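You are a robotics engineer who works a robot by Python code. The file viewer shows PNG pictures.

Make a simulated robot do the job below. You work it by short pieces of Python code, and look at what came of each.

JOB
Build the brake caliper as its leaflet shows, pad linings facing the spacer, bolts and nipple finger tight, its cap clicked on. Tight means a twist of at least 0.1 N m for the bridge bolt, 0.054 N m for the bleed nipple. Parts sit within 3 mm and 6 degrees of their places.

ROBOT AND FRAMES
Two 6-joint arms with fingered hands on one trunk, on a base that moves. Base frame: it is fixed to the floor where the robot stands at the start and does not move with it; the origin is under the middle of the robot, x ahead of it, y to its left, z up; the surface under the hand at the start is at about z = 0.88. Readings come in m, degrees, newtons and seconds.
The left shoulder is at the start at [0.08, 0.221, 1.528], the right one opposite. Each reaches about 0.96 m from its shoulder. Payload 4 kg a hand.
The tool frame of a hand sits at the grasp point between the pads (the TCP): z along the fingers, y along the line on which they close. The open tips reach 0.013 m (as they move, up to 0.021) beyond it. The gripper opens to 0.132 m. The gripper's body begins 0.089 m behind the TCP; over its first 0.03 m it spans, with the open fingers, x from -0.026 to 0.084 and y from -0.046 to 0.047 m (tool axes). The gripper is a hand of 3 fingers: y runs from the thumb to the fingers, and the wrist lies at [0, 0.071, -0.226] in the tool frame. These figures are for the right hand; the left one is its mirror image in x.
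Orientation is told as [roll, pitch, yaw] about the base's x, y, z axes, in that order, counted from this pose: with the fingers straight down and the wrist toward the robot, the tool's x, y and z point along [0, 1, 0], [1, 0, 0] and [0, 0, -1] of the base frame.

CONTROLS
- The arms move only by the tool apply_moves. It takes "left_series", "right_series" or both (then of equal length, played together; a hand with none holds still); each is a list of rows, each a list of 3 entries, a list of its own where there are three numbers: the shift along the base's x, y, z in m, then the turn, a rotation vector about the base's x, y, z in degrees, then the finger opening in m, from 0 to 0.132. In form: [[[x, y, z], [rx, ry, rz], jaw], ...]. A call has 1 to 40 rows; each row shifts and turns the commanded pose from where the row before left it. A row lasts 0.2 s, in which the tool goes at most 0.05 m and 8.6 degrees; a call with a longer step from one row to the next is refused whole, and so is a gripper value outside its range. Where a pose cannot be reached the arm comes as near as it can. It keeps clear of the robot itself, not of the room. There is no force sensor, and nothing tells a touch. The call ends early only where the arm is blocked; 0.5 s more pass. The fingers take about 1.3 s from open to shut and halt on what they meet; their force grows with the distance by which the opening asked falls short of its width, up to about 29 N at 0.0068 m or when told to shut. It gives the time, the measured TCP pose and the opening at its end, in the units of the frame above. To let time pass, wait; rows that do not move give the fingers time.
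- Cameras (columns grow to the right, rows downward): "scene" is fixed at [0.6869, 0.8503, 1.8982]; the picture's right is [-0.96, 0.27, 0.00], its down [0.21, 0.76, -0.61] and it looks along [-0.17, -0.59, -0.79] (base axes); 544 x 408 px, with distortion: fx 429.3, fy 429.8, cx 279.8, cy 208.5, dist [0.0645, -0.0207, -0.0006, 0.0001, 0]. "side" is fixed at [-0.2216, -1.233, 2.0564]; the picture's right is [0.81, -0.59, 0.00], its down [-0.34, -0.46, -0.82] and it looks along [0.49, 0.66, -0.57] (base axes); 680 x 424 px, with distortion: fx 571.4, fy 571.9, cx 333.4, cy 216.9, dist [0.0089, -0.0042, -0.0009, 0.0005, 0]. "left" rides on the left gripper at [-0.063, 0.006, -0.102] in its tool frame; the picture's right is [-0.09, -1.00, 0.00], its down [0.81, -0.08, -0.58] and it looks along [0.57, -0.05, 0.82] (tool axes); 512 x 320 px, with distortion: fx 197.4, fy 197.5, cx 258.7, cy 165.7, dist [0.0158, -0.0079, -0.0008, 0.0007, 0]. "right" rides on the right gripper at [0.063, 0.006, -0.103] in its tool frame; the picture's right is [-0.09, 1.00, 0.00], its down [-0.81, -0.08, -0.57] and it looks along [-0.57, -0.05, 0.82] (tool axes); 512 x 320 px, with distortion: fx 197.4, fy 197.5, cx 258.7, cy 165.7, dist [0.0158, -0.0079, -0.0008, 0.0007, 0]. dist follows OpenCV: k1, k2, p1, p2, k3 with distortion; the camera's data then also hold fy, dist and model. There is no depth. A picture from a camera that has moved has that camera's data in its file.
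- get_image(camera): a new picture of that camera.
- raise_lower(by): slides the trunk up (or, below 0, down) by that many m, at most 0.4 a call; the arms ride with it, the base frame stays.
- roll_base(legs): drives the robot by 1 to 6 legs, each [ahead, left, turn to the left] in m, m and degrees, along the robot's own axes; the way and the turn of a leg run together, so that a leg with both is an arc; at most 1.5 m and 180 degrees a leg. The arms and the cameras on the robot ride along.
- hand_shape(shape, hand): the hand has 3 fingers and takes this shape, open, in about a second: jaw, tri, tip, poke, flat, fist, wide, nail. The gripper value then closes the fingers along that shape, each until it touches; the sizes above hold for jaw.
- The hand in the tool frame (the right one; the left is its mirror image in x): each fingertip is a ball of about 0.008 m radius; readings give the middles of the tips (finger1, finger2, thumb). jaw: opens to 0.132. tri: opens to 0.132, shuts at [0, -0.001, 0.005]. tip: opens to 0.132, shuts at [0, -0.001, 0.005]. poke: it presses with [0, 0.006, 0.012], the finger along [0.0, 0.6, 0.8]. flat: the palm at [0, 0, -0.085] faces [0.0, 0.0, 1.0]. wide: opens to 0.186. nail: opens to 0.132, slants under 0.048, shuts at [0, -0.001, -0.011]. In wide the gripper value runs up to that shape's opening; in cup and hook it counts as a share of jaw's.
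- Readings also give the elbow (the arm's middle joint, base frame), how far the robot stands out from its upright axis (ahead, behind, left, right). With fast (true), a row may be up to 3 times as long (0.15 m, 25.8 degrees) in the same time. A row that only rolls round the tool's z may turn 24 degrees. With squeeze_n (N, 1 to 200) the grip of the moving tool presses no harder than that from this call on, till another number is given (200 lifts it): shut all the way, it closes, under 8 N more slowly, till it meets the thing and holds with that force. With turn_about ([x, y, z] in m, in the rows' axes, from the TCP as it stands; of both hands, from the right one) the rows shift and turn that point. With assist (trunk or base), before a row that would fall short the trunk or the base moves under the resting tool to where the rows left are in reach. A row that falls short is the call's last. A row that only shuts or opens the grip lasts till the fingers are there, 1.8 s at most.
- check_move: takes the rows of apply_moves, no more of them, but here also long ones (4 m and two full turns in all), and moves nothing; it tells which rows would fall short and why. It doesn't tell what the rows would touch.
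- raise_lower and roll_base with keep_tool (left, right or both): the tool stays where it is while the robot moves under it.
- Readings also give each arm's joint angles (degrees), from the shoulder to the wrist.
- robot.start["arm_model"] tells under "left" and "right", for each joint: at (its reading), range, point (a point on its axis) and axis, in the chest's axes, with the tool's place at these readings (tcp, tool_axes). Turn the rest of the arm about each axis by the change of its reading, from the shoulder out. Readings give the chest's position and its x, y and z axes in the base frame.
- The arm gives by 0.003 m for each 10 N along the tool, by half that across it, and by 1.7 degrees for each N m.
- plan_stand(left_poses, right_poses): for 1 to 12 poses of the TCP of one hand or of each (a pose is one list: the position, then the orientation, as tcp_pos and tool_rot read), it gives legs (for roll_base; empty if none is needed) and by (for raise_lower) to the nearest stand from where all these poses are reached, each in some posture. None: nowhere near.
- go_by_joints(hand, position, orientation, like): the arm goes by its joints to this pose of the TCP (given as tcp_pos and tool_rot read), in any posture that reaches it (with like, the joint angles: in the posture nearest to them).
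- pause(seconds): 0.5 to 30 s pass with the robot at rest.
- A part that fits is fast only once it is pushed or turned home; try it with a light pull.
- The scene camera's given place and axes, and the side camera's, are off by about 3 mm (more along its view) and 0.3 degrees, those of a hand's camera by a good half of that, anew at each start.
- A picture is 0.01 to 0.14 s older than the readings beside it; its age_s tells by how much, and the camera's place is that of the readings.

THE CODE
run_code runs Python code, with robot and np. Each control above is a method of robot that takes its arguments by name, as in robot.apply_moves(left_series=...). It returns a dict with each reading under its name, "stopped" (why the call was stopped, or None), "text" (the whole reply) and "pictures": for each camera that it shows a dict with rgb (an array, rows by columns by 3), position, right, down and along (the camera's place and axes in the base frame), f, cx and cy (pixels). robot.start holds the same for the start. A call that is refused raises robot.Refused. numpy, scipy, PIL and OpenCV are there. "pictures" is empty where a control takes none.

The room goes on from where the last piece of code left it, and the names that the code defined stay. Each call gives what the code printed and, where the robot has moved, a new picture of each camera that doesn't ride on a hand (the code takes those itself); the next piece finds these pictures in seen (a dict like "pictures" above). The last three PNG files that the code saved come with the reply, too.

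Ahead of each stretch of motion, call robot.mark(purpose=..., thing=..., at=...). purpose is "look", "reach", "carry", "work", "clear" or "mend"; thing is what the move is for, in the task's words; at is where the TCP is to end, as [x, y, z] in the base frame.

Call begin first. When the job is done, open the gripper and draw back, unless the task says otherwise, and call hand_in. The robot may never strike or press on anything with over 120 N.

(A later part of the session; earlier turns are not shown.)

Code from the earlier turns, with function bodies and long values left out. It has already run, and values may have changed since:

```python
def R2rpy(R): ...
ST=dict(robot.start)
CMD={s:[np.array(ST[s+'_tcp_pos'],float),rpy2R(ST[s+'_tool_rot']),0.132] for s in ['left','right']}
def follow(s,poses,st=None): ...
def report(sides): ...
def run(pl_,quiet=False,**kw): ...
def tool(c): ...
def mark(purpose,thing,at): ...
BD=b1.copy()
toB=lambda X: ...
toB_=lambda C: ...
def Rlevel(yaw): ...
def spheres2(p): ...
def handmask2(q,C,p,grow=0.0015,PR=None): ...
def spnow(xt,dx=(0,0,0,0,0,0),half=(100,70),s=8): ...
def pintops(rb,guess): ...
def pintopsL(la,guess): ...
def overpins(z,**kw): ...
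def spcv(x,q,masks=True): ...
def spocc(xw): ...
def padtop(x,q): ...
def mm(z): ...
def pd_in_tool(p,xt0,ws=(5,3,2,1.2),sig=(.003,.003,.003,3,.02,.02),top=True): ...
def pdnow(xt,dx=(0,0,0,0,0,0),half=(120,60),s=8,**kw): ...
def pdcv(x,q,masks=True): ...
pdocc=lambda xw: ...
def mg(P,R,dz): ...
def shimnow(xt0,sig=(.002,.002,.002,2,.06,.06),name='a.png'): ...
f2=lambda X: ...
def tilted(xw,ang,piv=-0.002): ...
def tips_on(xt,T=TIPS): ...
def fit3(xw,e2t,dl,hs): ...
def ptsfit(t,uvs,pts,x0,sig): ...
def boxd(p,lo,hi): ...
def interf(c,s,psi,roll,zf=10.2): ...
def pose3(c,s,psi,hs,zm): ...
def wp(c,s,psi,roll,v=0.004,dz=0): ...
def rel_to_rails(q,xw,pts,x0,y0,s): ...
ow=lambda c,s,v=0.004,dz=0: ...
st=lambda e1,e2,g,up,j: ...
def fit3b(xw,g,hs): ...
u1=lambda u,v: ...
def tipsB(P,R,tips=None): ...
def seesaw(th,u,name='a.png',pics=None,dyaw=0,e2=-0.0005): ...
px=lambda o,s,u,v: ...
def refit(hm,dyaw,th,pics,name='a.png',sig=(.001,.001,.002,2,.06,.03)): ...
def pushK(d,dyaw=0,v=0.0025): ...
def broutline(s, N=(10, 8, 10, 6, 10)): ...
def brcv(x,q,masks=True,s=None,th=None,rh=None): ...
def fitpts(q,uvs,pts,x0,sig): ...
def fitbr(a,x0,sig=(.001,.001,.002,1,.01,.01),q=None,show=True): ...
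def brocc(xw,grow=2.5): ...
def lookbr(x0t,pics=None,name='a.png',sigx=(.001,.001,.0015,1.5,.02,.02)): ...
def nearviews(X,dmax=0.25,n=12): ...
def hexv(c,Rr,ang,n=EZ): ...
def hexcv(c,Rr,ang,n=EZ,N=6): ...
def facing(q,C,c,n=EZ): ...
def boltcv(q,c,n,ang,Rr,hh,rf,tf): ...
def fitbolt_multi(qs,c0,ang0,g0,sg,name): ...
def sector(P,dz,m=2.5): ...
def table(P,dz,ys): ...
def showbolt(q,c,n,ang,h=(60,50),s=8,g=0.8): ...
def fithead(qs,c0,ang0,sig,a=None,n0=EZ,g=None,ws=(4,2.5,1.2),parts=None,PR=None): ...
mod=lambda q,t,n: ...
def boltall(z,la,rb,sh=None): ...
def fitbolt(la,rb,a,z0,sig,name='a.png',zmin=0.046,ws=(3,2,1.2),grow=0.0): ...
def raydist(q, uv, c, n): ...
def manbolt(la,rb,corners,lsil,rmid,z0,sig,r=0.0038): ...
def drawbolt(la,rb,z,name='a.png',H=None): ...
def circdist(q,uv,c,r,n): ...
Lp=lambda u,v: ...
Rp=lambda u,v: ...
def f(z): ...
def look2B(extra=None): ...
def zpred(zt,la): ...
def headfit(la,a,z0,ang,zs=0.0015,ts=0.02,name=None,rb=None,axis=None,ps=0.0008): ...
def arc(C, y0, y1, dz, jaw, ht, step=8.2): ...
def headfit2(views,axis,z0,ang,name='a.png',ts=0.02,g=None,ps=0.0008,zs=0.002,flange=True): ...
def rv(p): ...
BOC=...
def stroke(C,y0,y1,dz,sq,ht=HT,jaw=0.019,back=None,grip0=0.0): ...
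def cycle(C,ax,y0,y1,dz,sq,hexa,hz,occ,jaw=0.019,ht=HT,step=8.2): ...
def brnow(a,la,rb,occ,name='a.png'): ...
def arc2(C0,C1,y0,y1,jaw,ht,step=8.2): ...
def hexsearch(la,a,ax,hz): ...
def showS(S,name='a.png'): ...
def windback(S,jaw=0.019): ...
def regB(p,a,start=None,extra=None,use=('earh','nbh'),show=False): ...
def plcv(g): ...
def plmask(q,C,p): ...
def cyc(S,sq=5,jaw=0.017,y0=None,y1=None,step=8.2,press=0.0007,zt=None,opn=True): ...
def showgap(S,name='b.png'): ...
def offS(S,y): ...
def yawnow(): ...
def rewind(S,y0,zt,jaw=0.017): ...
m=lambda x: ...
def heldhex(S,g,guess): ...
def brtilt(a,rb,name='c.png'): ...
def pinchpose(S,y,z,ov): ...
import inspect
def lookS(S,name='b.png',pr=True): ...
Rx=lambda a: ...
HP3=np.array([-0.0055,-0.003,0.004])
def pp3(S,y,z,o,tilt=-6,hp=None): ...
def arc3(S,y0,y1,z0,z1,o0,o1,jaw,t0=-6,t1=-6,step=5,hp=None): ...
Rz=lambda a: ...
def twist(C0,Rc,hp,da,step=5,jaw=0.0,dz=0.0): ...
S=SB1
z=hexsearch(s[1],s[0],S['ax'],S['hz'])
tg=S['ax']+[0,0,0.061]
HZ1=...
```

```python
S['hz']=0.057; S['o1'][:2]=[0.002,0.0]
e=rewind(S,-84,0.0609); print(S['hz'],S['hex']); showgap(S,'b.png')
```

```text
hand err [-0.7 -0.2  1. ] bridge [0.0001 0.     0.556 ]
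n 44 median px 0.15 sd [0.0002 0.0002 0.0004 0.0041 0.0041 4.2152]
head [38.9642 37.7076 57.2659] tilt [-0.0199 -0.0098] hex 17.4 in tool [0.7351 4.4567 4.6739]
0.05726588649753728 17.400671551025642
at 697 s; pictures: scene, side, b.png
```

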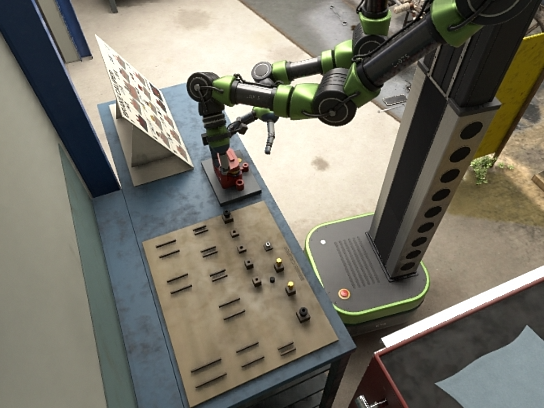

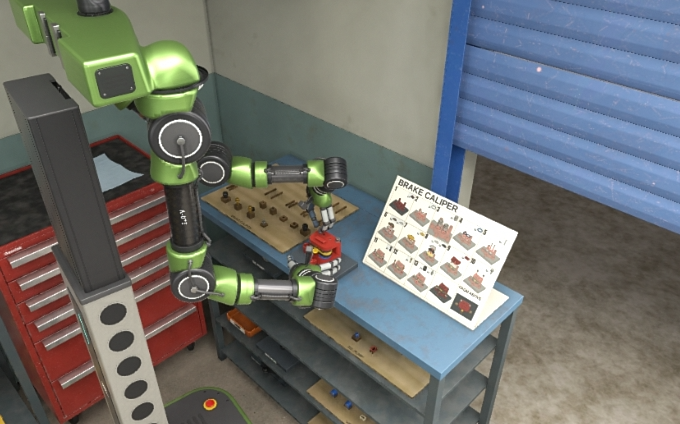

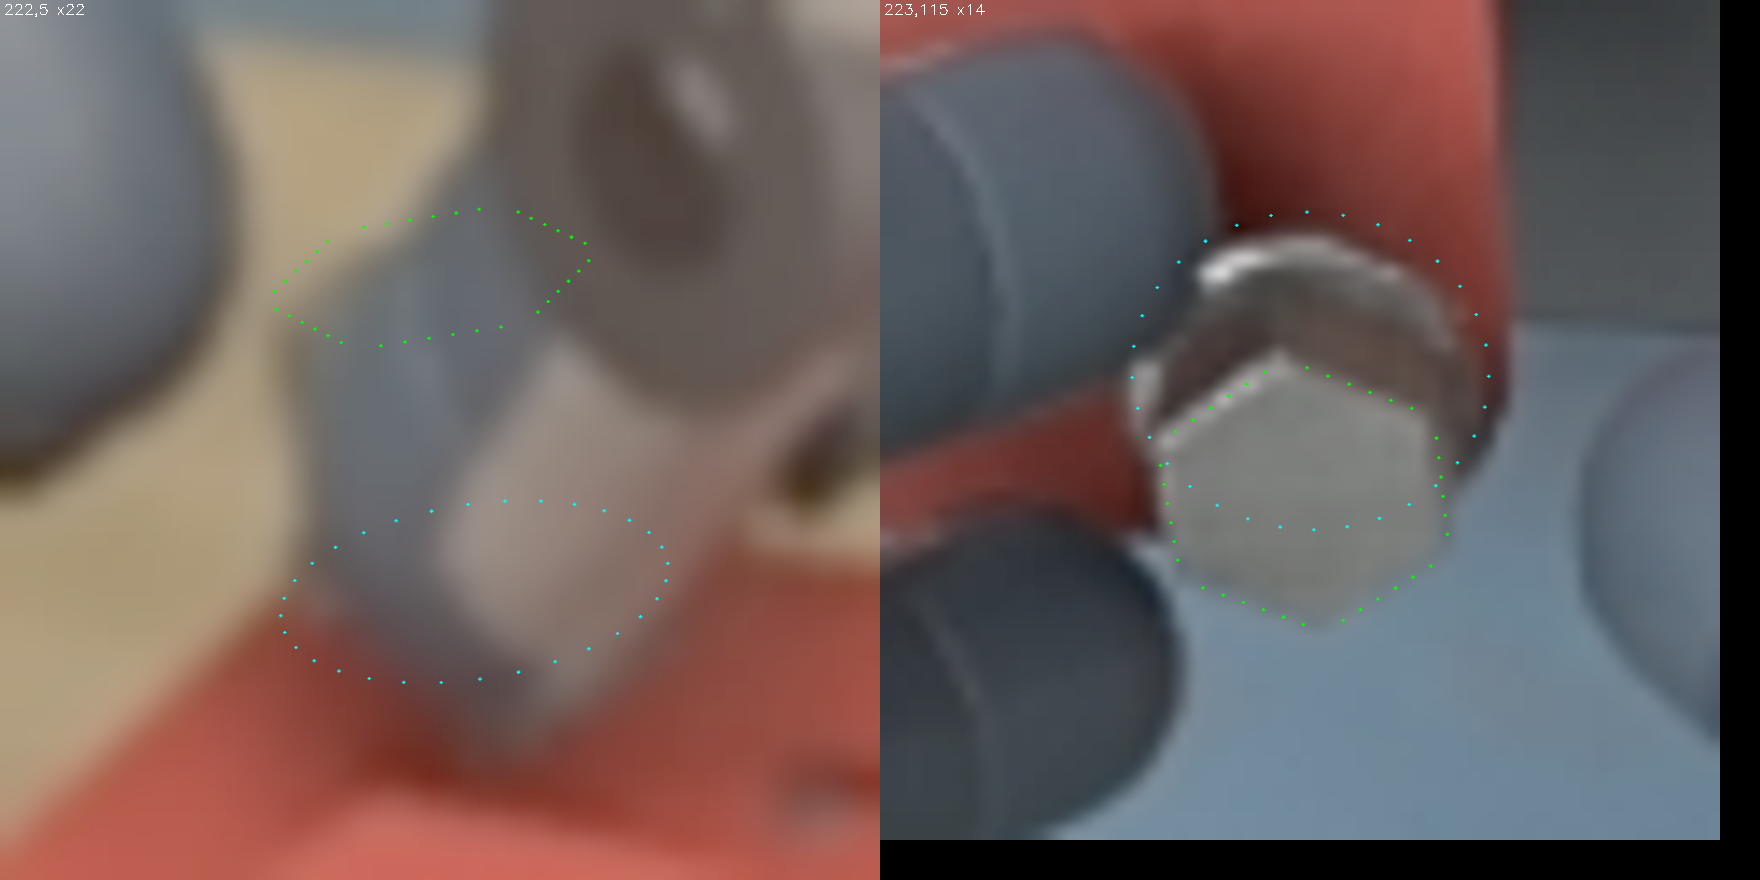

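```python
def poseT(S,y,z,o,jaw):
    R=Rlevel(y)@Rx(S['tilt']); return [S['ax']+[0,0,z]+o-R@S['hp'],R,jaw]
def arcT(S,y0,y1,z0,z1,jaw,step=8.2):
    n=int(np.ceil(abs(y1-y0)/step))+1; u=np.r_[0.5,np.ones(n-2),0.5]; u=np.cumsum(u)/u.sum()
    return [poseT(S,y0+(y1-y0)*t,z0+(z1-z0)*t,offS(S,y0+(y1-y0)*t),jaw) for t in u]
S['tilt']=-5; S['hp']=np.array([0,0.0043,0.0045])
for y in (-72,-76,-80,-195,-199,-202): print(y,mg(*poseT(S,y,0.058,S['o0'],0)[:2],0))
```

```text
-72 (np.float64(0.2), [-30, 32, 0, 58, -25, -115, -48])
-76 (np.float64(1.6), [-30, 31, 0, 59, -27, -113, -52])
-80 (np.float64(3.1), [-30, 31, 0, 60, -28, -112, -56])
-195 (np.float64(5.6), [-27, 17, 0, 80, -8, -63, -166])
-199 (np.float64(0.8), [-27, 17, 0, 80, -5, -63, -171])
-202 (np.float64(-2.8), [-27, 17, 0, 80, -3, -63, -175])
at 697 s; pictures: none, as the robot has not moved
```

```python
def backT(S,y0,zt,jaw=0.017):
    Pc,Rc,_=CMD['left']; yc=yawnow(); z0=(Pc+Rc@S['hp']-offS(S,yc)-S['ax'])[2]
    back=arcT(S,yc,y0,z0,zt,jaw,step=15); n=len(back); back=back+[list(back[-1])]
    for i,p in enumerate(back): p[0]=p[0]+[0,0,S.get('lift',0.0025)*min(1,(i+1)/1.5,(n-i)/1.5)]
    run({'left':back},quiet=True,fast=True)
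def startT(S,zt):
    s=look2B(BOC); S['s']=s; P,R=tool(s[1]); y=yawnow(); o=CMD['left'][0]-P; err=P+R@S['hp']-(S['ax']+[0,0,zt])
    z=hexsearch(s[1],s[0],S['ax'],S['hz']); S['hz']=z[2]-BD[2]; S['hex']=z[5]%60
    print('  start err',np.round(err*1e3,1),'o',np.round(o*1e3,1))
    if np.linalg.norm(err)>0.004: raise RuntimeError('hand off')
    d=0.7*(o-offS(S,y)); S['o0']=S['o0']+d; S['o1']=S['o1']+d*[0,0,1]; return err
def strokeT(S,zt,sq=5,jaw=0.017,press=0.0007,first=True,y1=None):
    y0=yawnow(); y1=S['y1'] if y1 is None else y1
    rows=([poseT(S,y0,zt,offS(S,y0),jaw)] if first else [])
    p=rows[0] if first else CMD['left']
    rows+=[[p[0],p[1],0.0]]+arcT(S,y0,y1,zt-press,zt-press-0.0004,0.0)
    run({'left':rows},quiet=True,squeeze_n=sq); tips=ST['left_fingertips']
    g=look2B(BOC); S['g']=g; Pg,Rg=tool(g[1])
    run({'left':[[CMD['left'][0]+[0,0,press],CMD['left'][1],jaw]]},quiet=True); e=look2B(BOC); S['e']=e
    z=hexsearch(e[1],e[0],S['ax'],S['hz']-0.0004+S.get('zb',0)); exp=(S['hex']+y1-y0)%60; lag=(z[5]-exp+30)%60-30
    print('  t',ST['time'],'held',np.round(np.array(tips)*1e3,1).tolist(),'tip z over top',np.round(tipsB(Pg,Rg,tips)[:,2]-toB(z[:3])[2]*1e3,1),'cmd-vis held',np.round((CMD['left'][0]-[0,0,press]-Pg)*1e3,1),'open',np.round((CMD['left'][0]-tool(e[1])[0])*1e3,1))
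    print('  hex',round(S['hex'],1),'->',round(z[5]%60,1),'lag',round(lag,1),'phase',round((z[5]-y1)%60,1))
    S['hex']=z[5]%60; S['z']=z; S['hz']-=0.0004; return lag
S['zb']=-0.0017
S['o0']=CMD['left'][0]-tool(S['s'][1])[0]; print(S['o0'])
S['o0']=np.array([0.001,-0.0001,-0.0019]); S['o1']=np.array([0.002,0.0002,-0.0012])
strokeT(S,0.0556,sq=6); showS(S)
```

```text
[ 0.0014  0.     -0.0025]
n 42 median px 0.13 sd [0.0001 0.0002 0.0004 0.004  0.004  3.3237]
head [38.9942 38.0188 56.8737] tilt [0.0058 0.0036] hex 22.5 in tool [-0.6038  4.9045  2.5665]
  t 702.2 held [[-11.9, 8.7, 4.5], [11.6, 9.7, 5.1], [0.1, -9.0, 4.5]] tip z over top [-1.  -1.4 -2.5] cmd-vis held [ 1.7  0.2 -2.3] open [ 1.7  0.9 -0.9]
  hex 17.4 -> 22.5 lag -3.9 phase 37.5
at 702 s; pictures: scene, side, a.png
```

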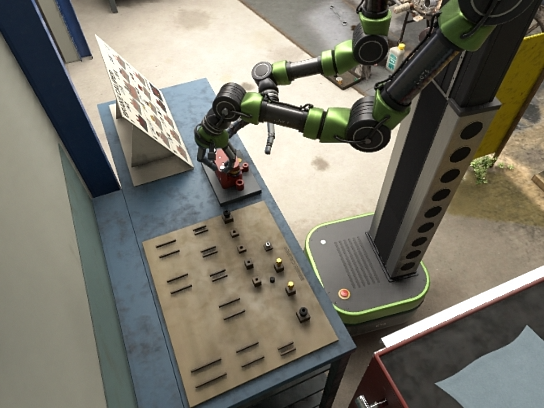

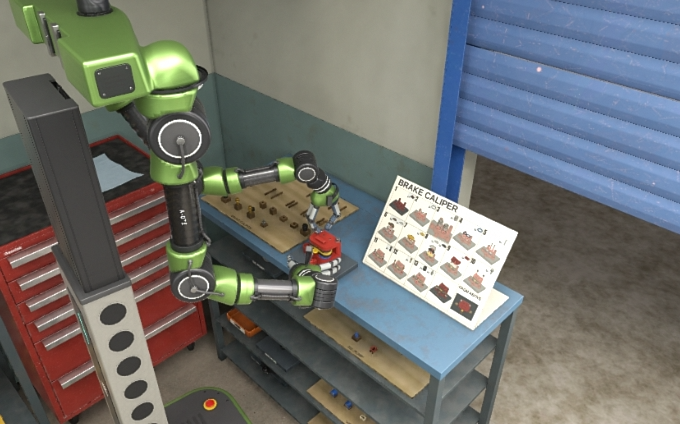

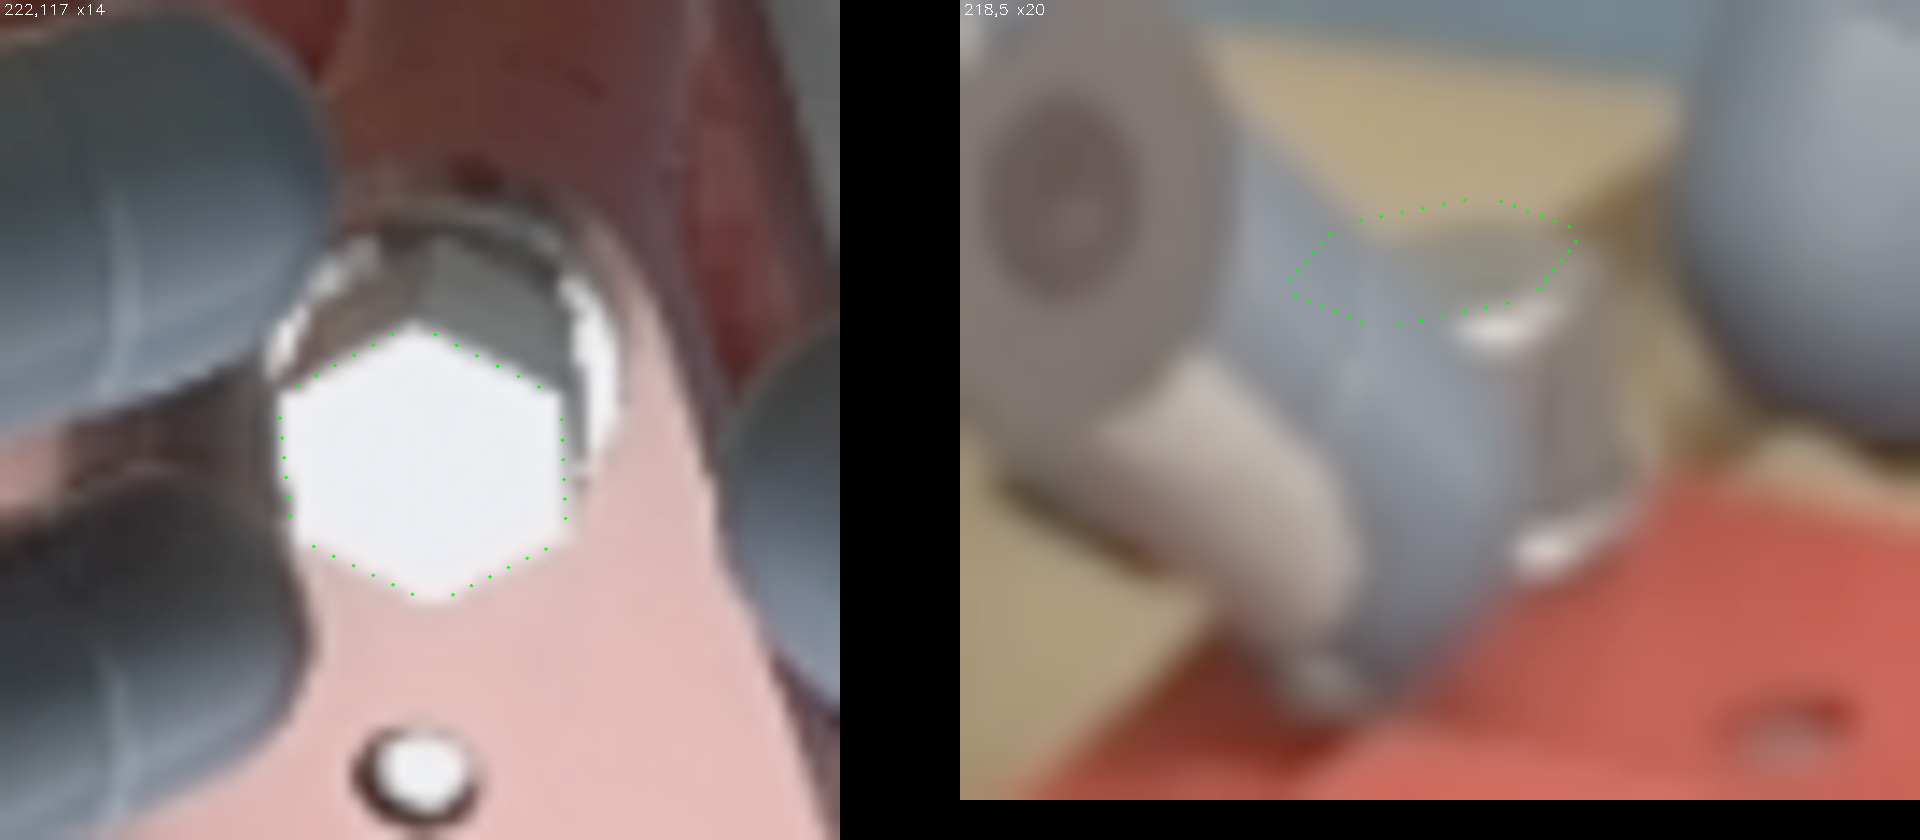

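```python
S['zb']=0; S['y0']=-82
for k in range(2):
    backT(S,-82,0.0556); e=startT(S,0.0556)
    lag=strokeT(S,0.0556,sq=6,first=np.linalg.norm(e)>0.0009)
    if abs(lag)>5: break
showS(S)
```

```text
n 45 median px 0.19 sd [0.0002 0.0002 0.0004 0.0041 0.004  4.4286]
head [38.9726 37.8988 56.8468] tilt [-0.0168 -0.0047] hex 21.7 in tool [0.4352 5.3087 3.1585]
  start err [-0.6  0.7 -0.2] o [ 1.5 -0.8 -1.7]
n 41 median px 0.10 sd [0.0002 0.0002 0.0004 0.004  0.004  3.5587]
head [39.1266 37.9787 56.4374] tilt [0.0072 0.0056] hex 27.0 in tool [0.9242 4.6181 4.0192]
  t 710.4 held [[-12.3, 9.0, 5.2], [12.6, 9.8, 4.6], [-0.1, -7.6, 2.5]] tip z over top [-1.2 -0.5 -0. ] cmd-vis held [ 0.7 -0.1 -2.1] open [ 1.4 -0.6 -1.8]
  hex 21.7 -> 27.0 lag -1.7 phase 42.0
n 45 median px 0.21 sd [0.0002 0.0002 0.0005 0.0042 0.004  3.9954]
head [38.9616 37.8315 56.6191] tilt [-0.0236 -0.0021] hex 27.6 in tool [-0.1818  4.2111  4.045 ]
  start err [ 0.2 -0.3  0.6] o [ 1.2 -0.3 -2.4]
n 39 median px 0.13 sd [0.0001 0.0002 0.0004 0.004  0.004  3.5386]
head [39.0415 38.0076 55.9282] tilt [0.0046 0.    ] hex 24.9 in tool [-0.2905  5.9067  4.3371]
  t 718.5 held [[-11.7, 10.1, 4.3], [11.7, 9.7, 4.8], [0.2, -9.0, 3.5]] tip z over top [ 0.1 -0.4 -0.8] cmd-vis held [ 1.5  0.4 -2.3] open [ 0.5  0.9 -1.9]
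  hex 27.6 -> 24.9 lag -9.7 phase 39.9
at 719 s; pictures: scene, side, a.png
```

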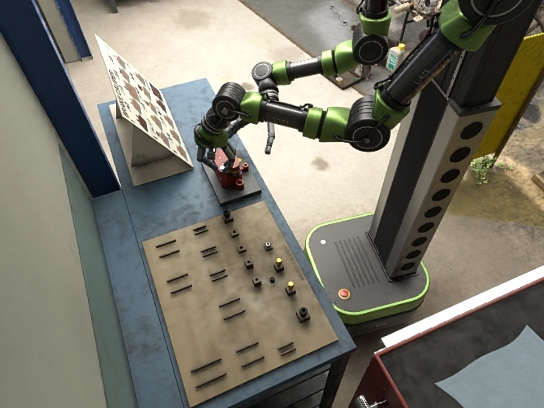

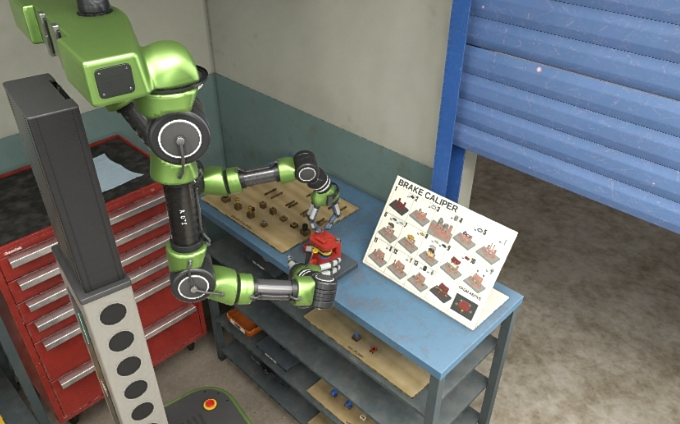

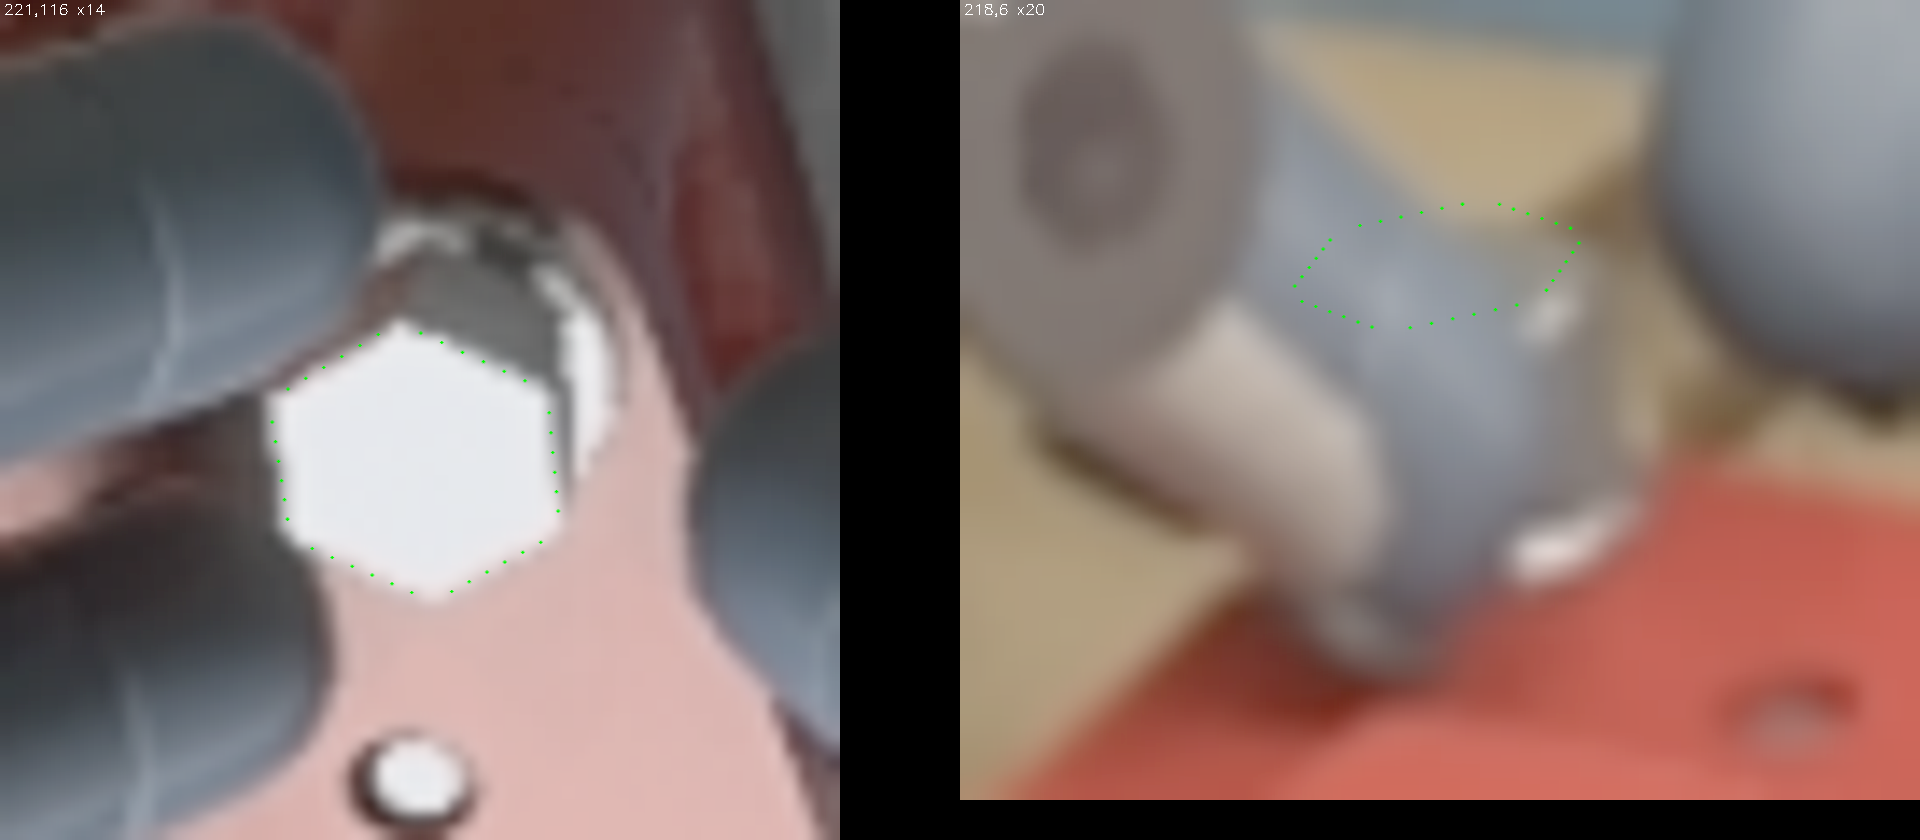

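```python
backT(S,-82,0.0553); e=startT(S,0.0553)
lag=strokeT(S,0.0553,sq=6,first=np.linalg.norm(e)>0.0009)
showS(S)
```

```text
n 44 median px 0.16 sd [0.0002 0.0002 0.0004 0.0041 0.004  3.9015]
head [38.9654 37.8333 56.3344] tilt [-0.0187  0.0013] hex 23.3 in tool [0.0686 4.0313 3.4544]
  start err [-0.  -0.5  0. ] o [ 1.3  0.1 -2.2]
n 40 median px 0.14 sd [0.0002 0.0002 0.0004 0.004  0.004  3.4734]
head [39.2375 37.9783 55.651 ] tilt [0.0029 0.0047] hex 40.3 in tool [0.0638 5.129  3.9239]
  t 726.6 held [[-12.0, 12.4, 5.7], [10.9, 7.9, 4.6], [-0.2, -10.3, 4.3]] tip z over top [-0.6  0.2 -1.3] cmd-vis held [ 1.4  1.2 -2.9] open [ 1.   0.3 -1.6]
  hex 23.3 -> 40.3 lag 10.1 phase 55.3
at 727 s; pictures: scene, side, a.png
```

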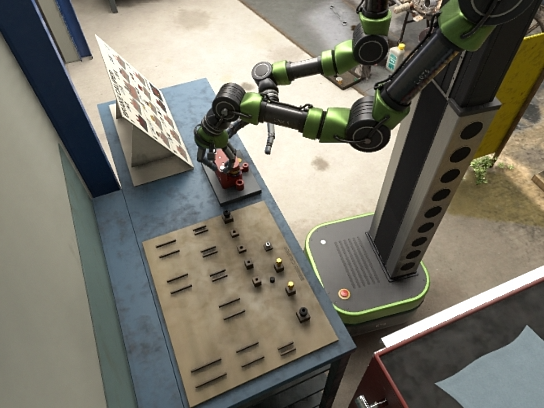

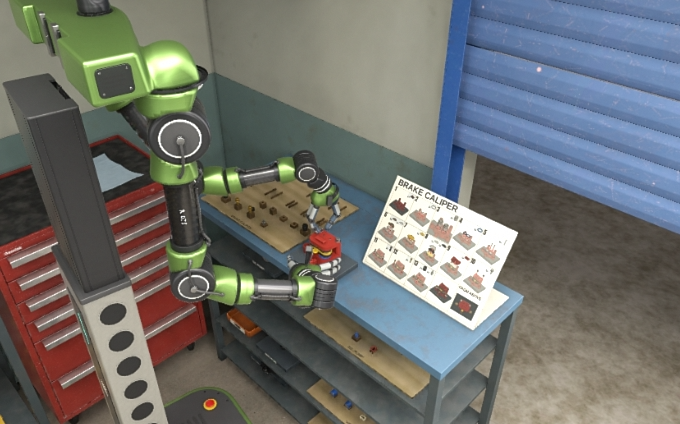

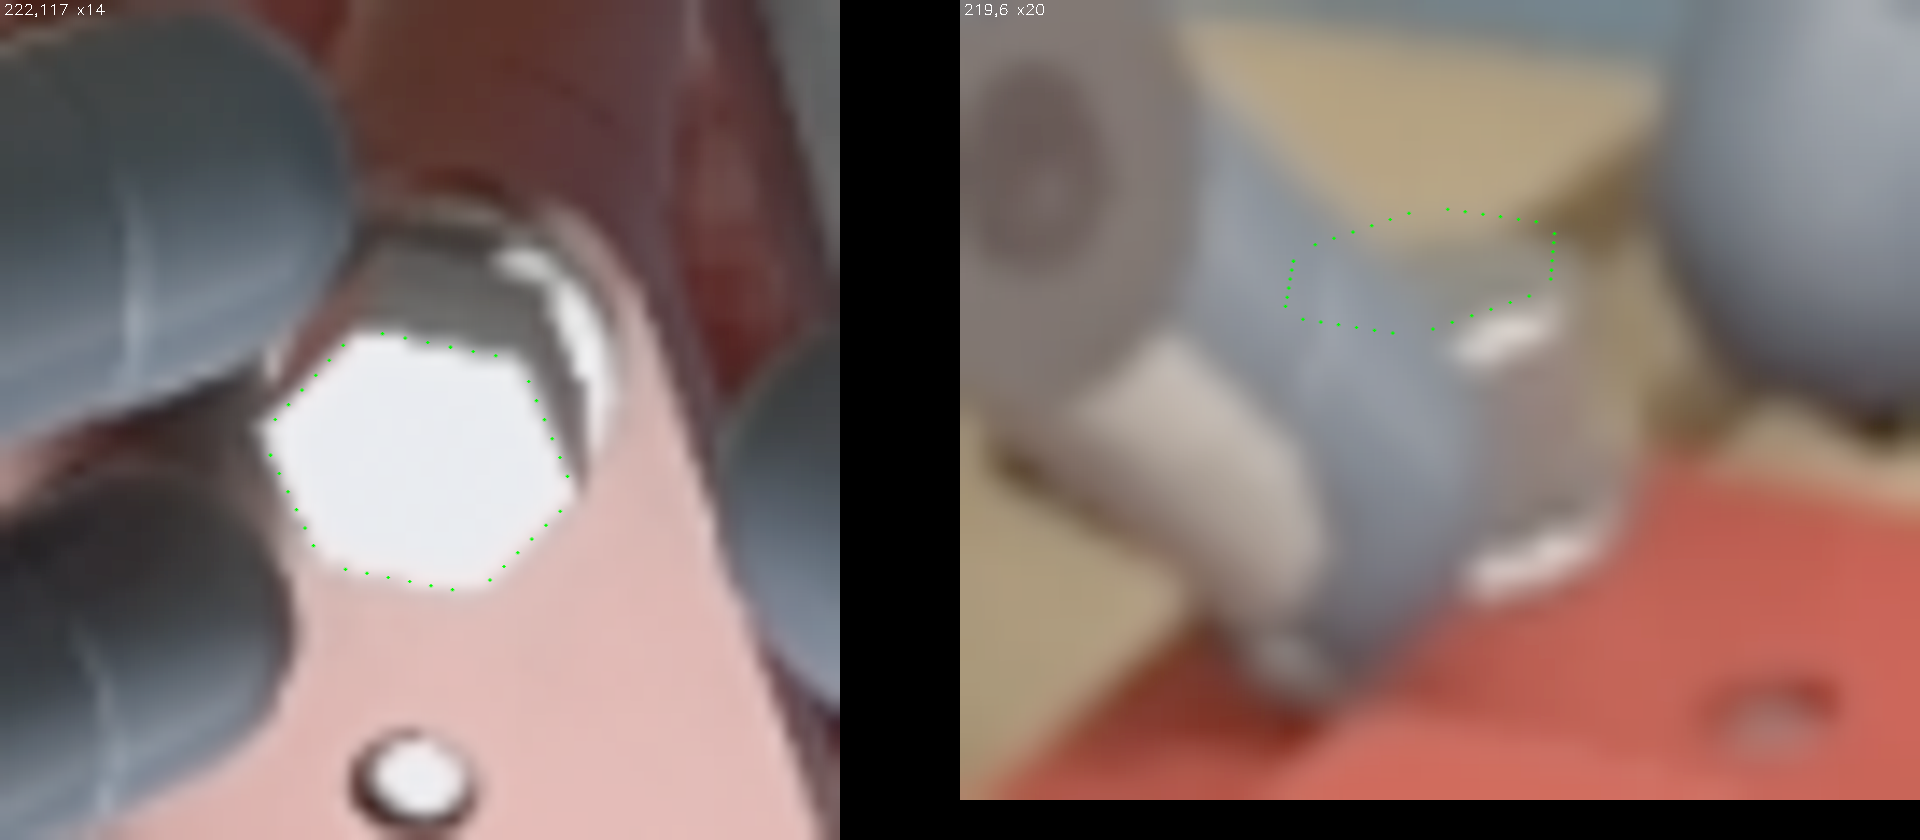

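```python
S['hz']=0.0556
ya=-82; oa=np.array([0.0013,-0.0002,-0.0020]); Pc,Rc,_=CMD['left']; yc=yawnow()
z0=(Pc+Rc@S['hp']-offS(S,yc)-S['ax'])[2]
n=9; u=np.r_[0.5,np.ones(n-2),0.5]; u=np.cumsum(u)/u.sum(); rows=[]
for i,t in enumerate(u):
    hp=S['hp']+(HP3-S['hp'])*max(0,(t-0.3)/0.7)
    rows.append(pp3(S,yc+(ya-yc)*t,z0+(0.0566-z0)*t+0.003*min(1,(i+1)/1.5,(n-i)/1.5),offS(S,yc)+(oa-offS(S,yc))*t,-5-t,hp)+[0.02])
rows.append(pp3(S,ya,0.0566,oa)+[0.02])
print(follow('left',rows)[0])
run({'left':rows},quiet=True,fast=True)
s=lookS(S); z=hexsearch(s[1],s[0],S['ax'],S['hz'])
```

```text
5.2564726588220765
tcp [45.5 34.4 59.7] head in tool [-6.5 -3.9  3.7] rpy [ -0.2  -6.  -82.5] cmd-vis [ 0.1  0.6 -0.8] open 0.0208 t 729.0
[[33.4, 16.5, 55.5], [57.4, 15.6, 55.7], [45.6, 53.8, 53.4]] [[-11.8, 17.5, 6.1], [12.2, 18.1, 5.8], [-0.2, -19.9, 4.2]]
n 45 median px 0.25 sd [0.0002 0.0002 0.0006 0.0042 0.0041 3.6417]
head [39.0204 37.875  56.2226] tilt [-0.0246 -0.0132] hex 38.9 in tool [-6.5211 -3.7184  3.1038]
at 729 s; pictures: scene, side, b.png
```

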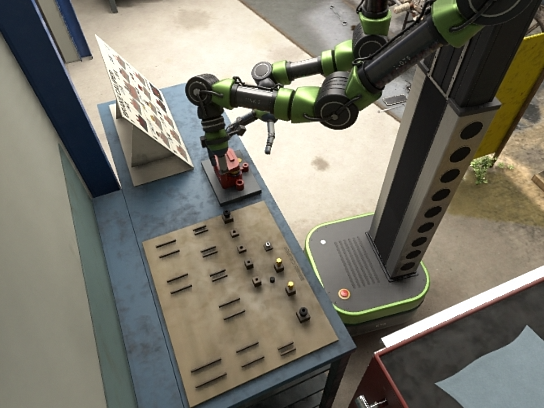

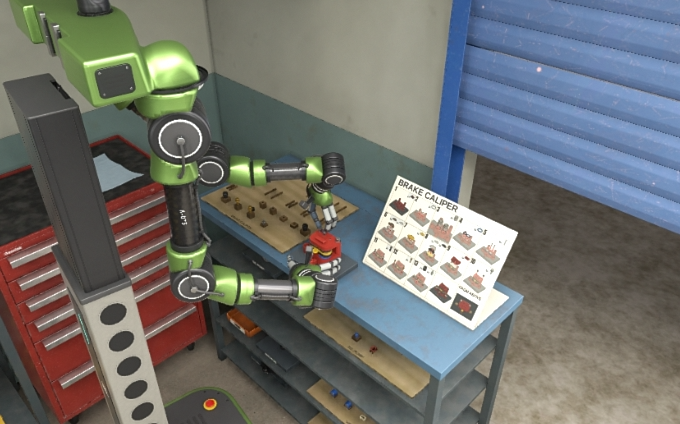

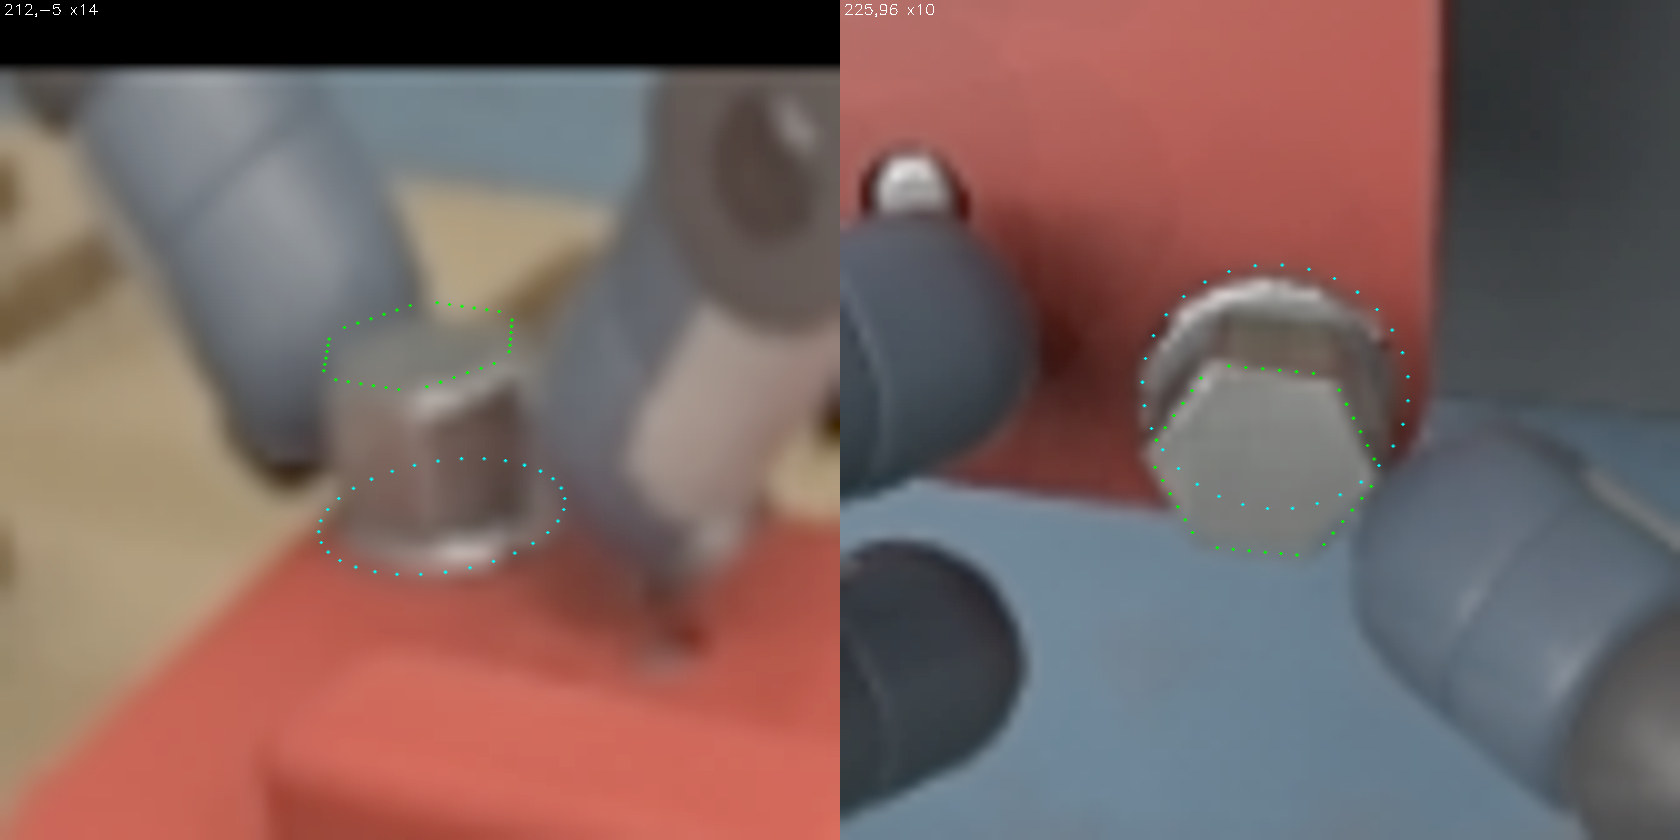

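```python
Pc,Rc,_=CMD['left']; d=Rc@np.array([-0.0016,-0.0006,0]); d[2]=0
run({'left':[[Pc+d,Rc,0.02],[Pc+d,Rc,0.0],[Pc+d-[0,0,0.002],Rc,0.0]]},quiet=True,squeeze_n=6)
s=lookS(S); z=hexsearch(s[1],s[0],S['ax'],S['hz'])
```

```text
tcp [43.  35.5 59.1] head in tool [-4.1 -2.8  3.2] rpy [  0.4  -5.9 -82.7] cmd-vis [ 1.1  0.3 -2.2] open 0.0089 t 730.6
[[31.1, 27.7, 55.0], [55.3, 30.5, 56.0], [43.0, 50.9, 54.5]] [[-11.8, 7.6, 4.8], [12.3, 4.5, 3.6], [-0.3, -15.8, 2.9]]
n 31 median px 0.19 sd [0.0002 0.0003 0.0005 0.0042 0.0041 4.9659]
head [38.9739 37.8299 55.3317] tilt [-0.0176  0.0137] hex 39.4 in tool [-4.1086 -2.6166  3.4608]
at 731 s; pictures: scene, side, b.png
```

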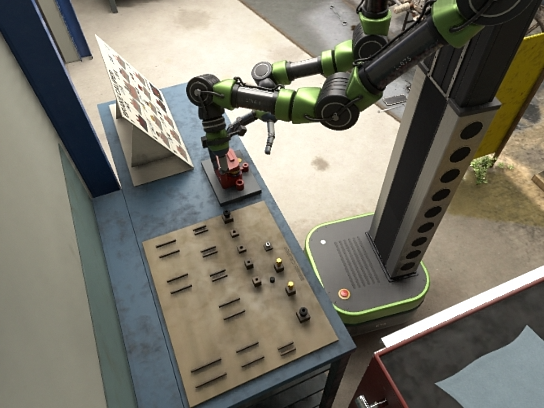

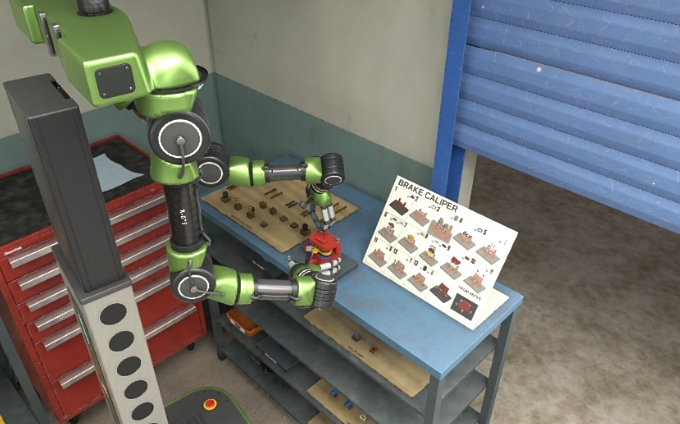

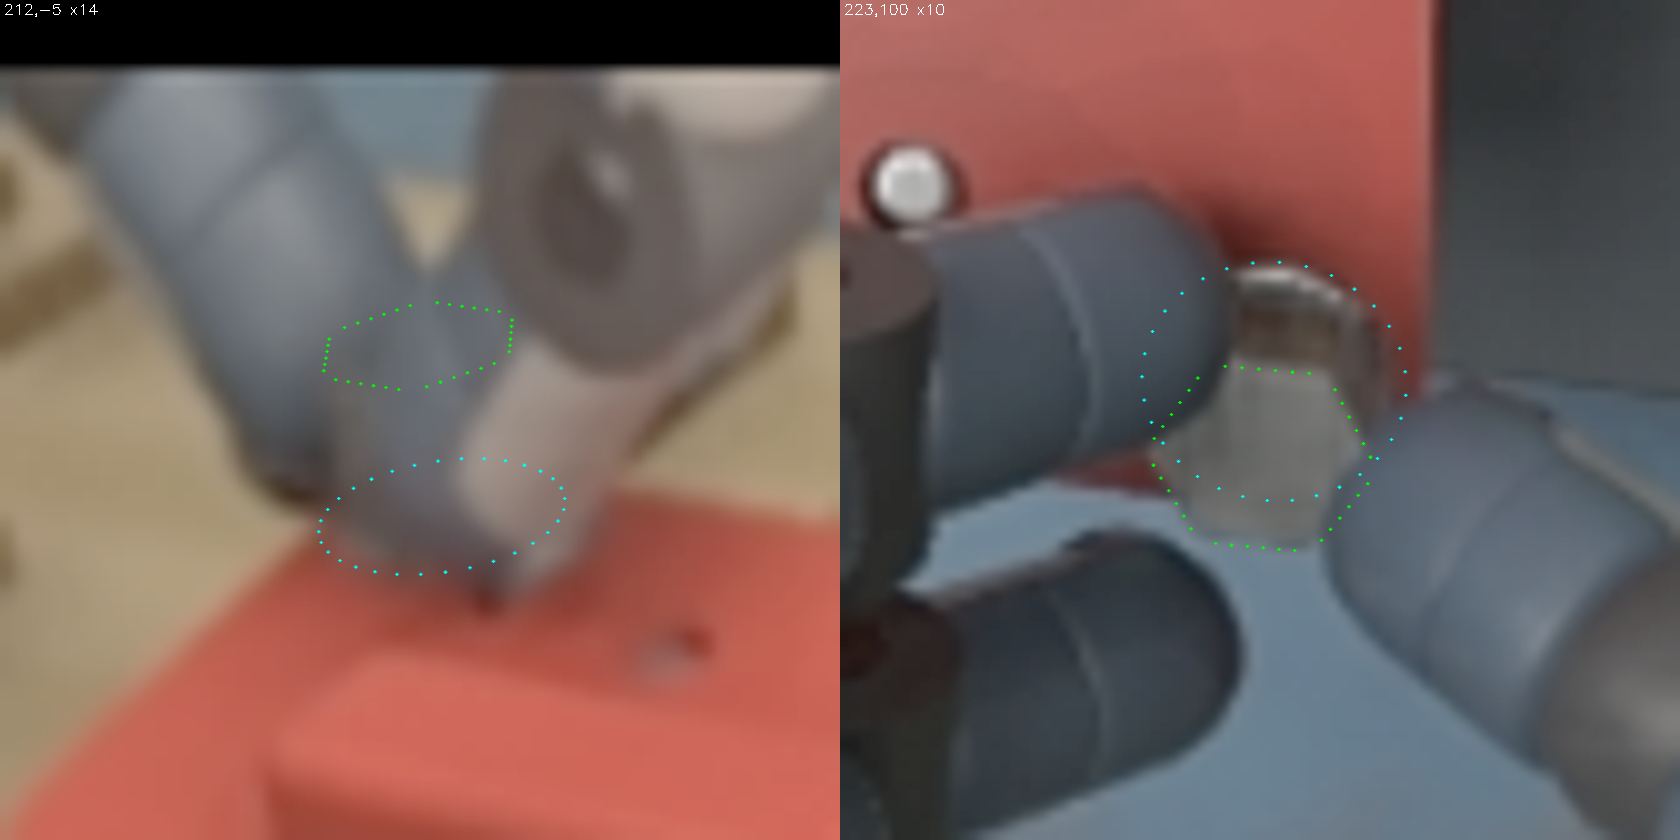

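```python
P,R=tool(s[1]); hp=R.T@(S['ax']+[0,0,0.054]-P)
Pc,Rc,_=CMD['left']; C0=Pc+Rc@hp-[0,0,0.001]
run({'left':[[C0-Rc@hp,Rc,0.0]]+twist(C0,Rc,hp,-30)},quiet=True,squeeze_n=29)
s=lookS(S); z=hexsearch(s[1],s[0],S['ax'],S['hz']); print(ST['left_tool_rot'],R2rpy(CMD['left'][1]))
```

```text
tcp [42.5 34.5 58.8] head in tool [-4.8 -1.6  3.1] rpy [  -0.1   -6.2 -111.9] cmd-vis [-0.  -0.6 -3. ] open 0.0082 t 732.8
[[28.8, 33.1, 54.4], [56.5, 34.8, 59.8], [49.3, 44.9, 55.7]] [[-11.1, 7.6, 5.3], [12.0, -7.2, -1.8], [0.6, -12.7, 1.8]]
n 22 median px 0.15 sd [0.0002 0.0002 0.0005 0.004  0.004  5.3852]
head [39.04   38.0329 55.6007] tilt [-0.0031 -0.0075] hex 22.9 in tool [-4.7613 -1.6811  3.0828]
[0.2, -6.2, -112.0] [   0.   -6. -112.]
at 733 s; pictures: scene, side, b.png
```

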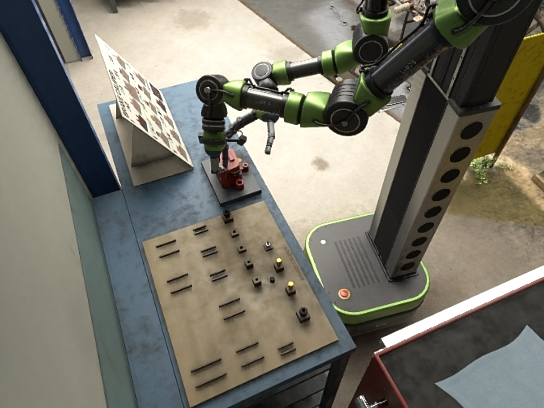

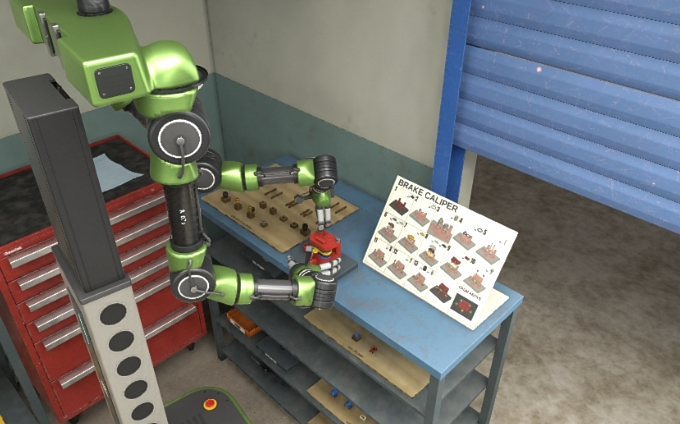

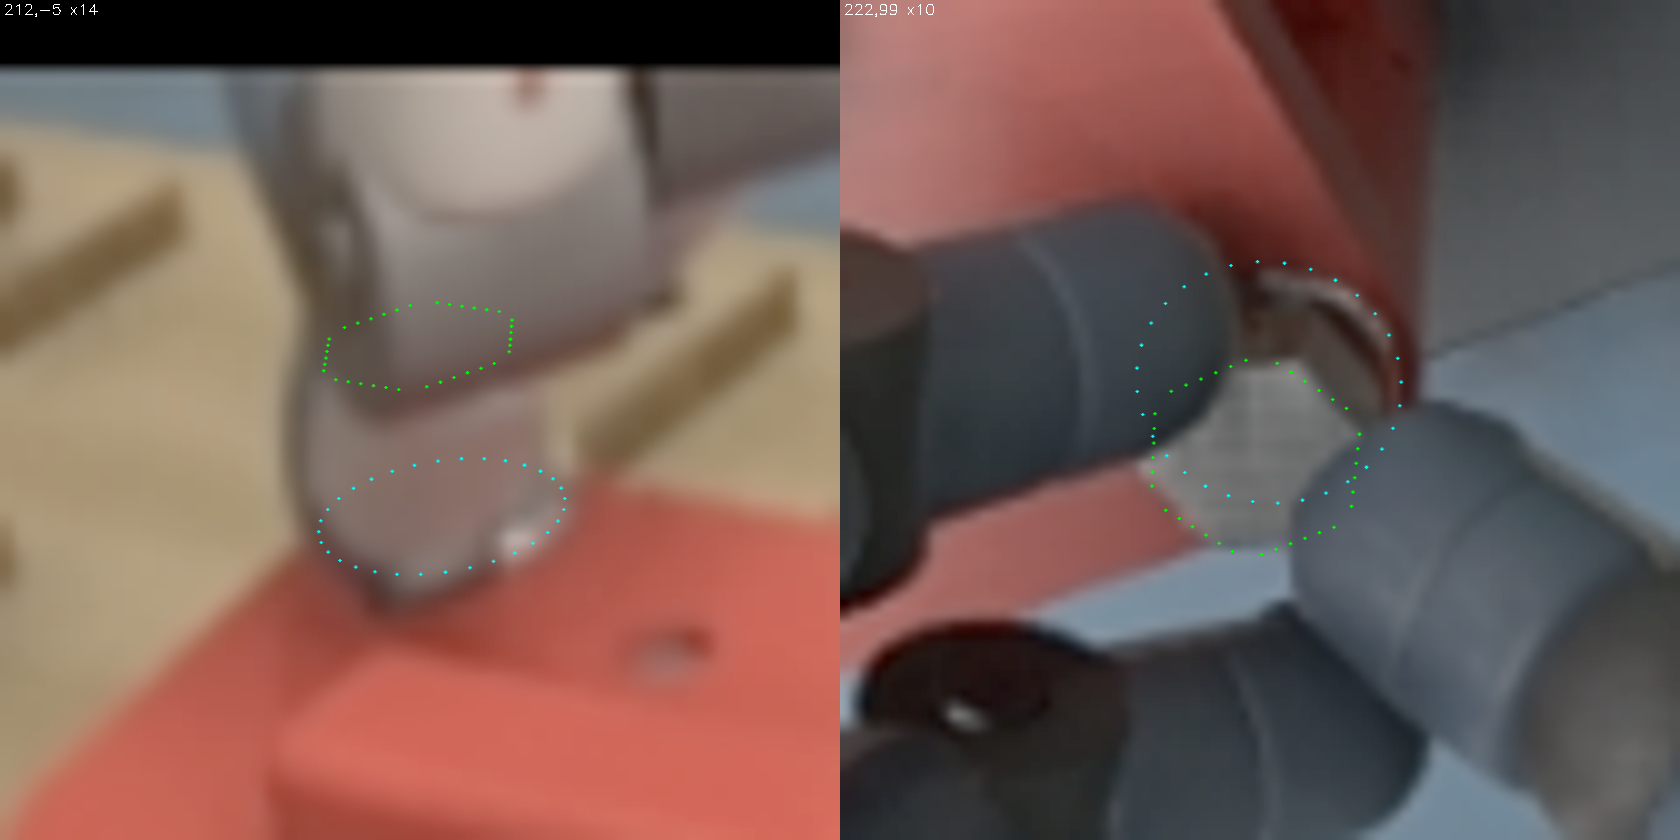

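```python
S['hex']=z[5]%60
Pc,Rc,_=CMD['left']; C0=Pc+Rc@hp
run({'left':twist(C0,Rc,hp,-25)},quiet=True)
s=lookS(S); z=hexsearch(s[1],s[0],S['ax'],S['hz']); print(ST['left_tool_rot'],R2rpy(CMD['left'][1]))
```

```text
tcp [40.2 37.1 58.7] head in tool [-1.5  0.2  3.1] rpy [  -0.1   -6.  -136.8] cmd-vis [ 0.7 -3.7 -2.8] open 0.0081 t 734.5
[[27.3, 43.0, 54.6], [53.1, 31.4, 59.7], [51.6, 44.8, 56.3]] [[-12.3, 6.8, 4.8], [12.0, -7.2, -1.8], [0.1, -13.9, 0.9]]
n 28 median px 0.13 sd [0.0002 0.0002 0.0006 0.004  0.0041 4.9688]
head [39.0645 38.0391 55.432 ] tilt [-0.0025 -0.017 ] hex 25.8 in tool [-1.4602  0.0821  3.2802]
[0.0, -6.0, -136.9] [   0.   -6. -137.]
at 734 s; pictures: scene, side, b.png
```

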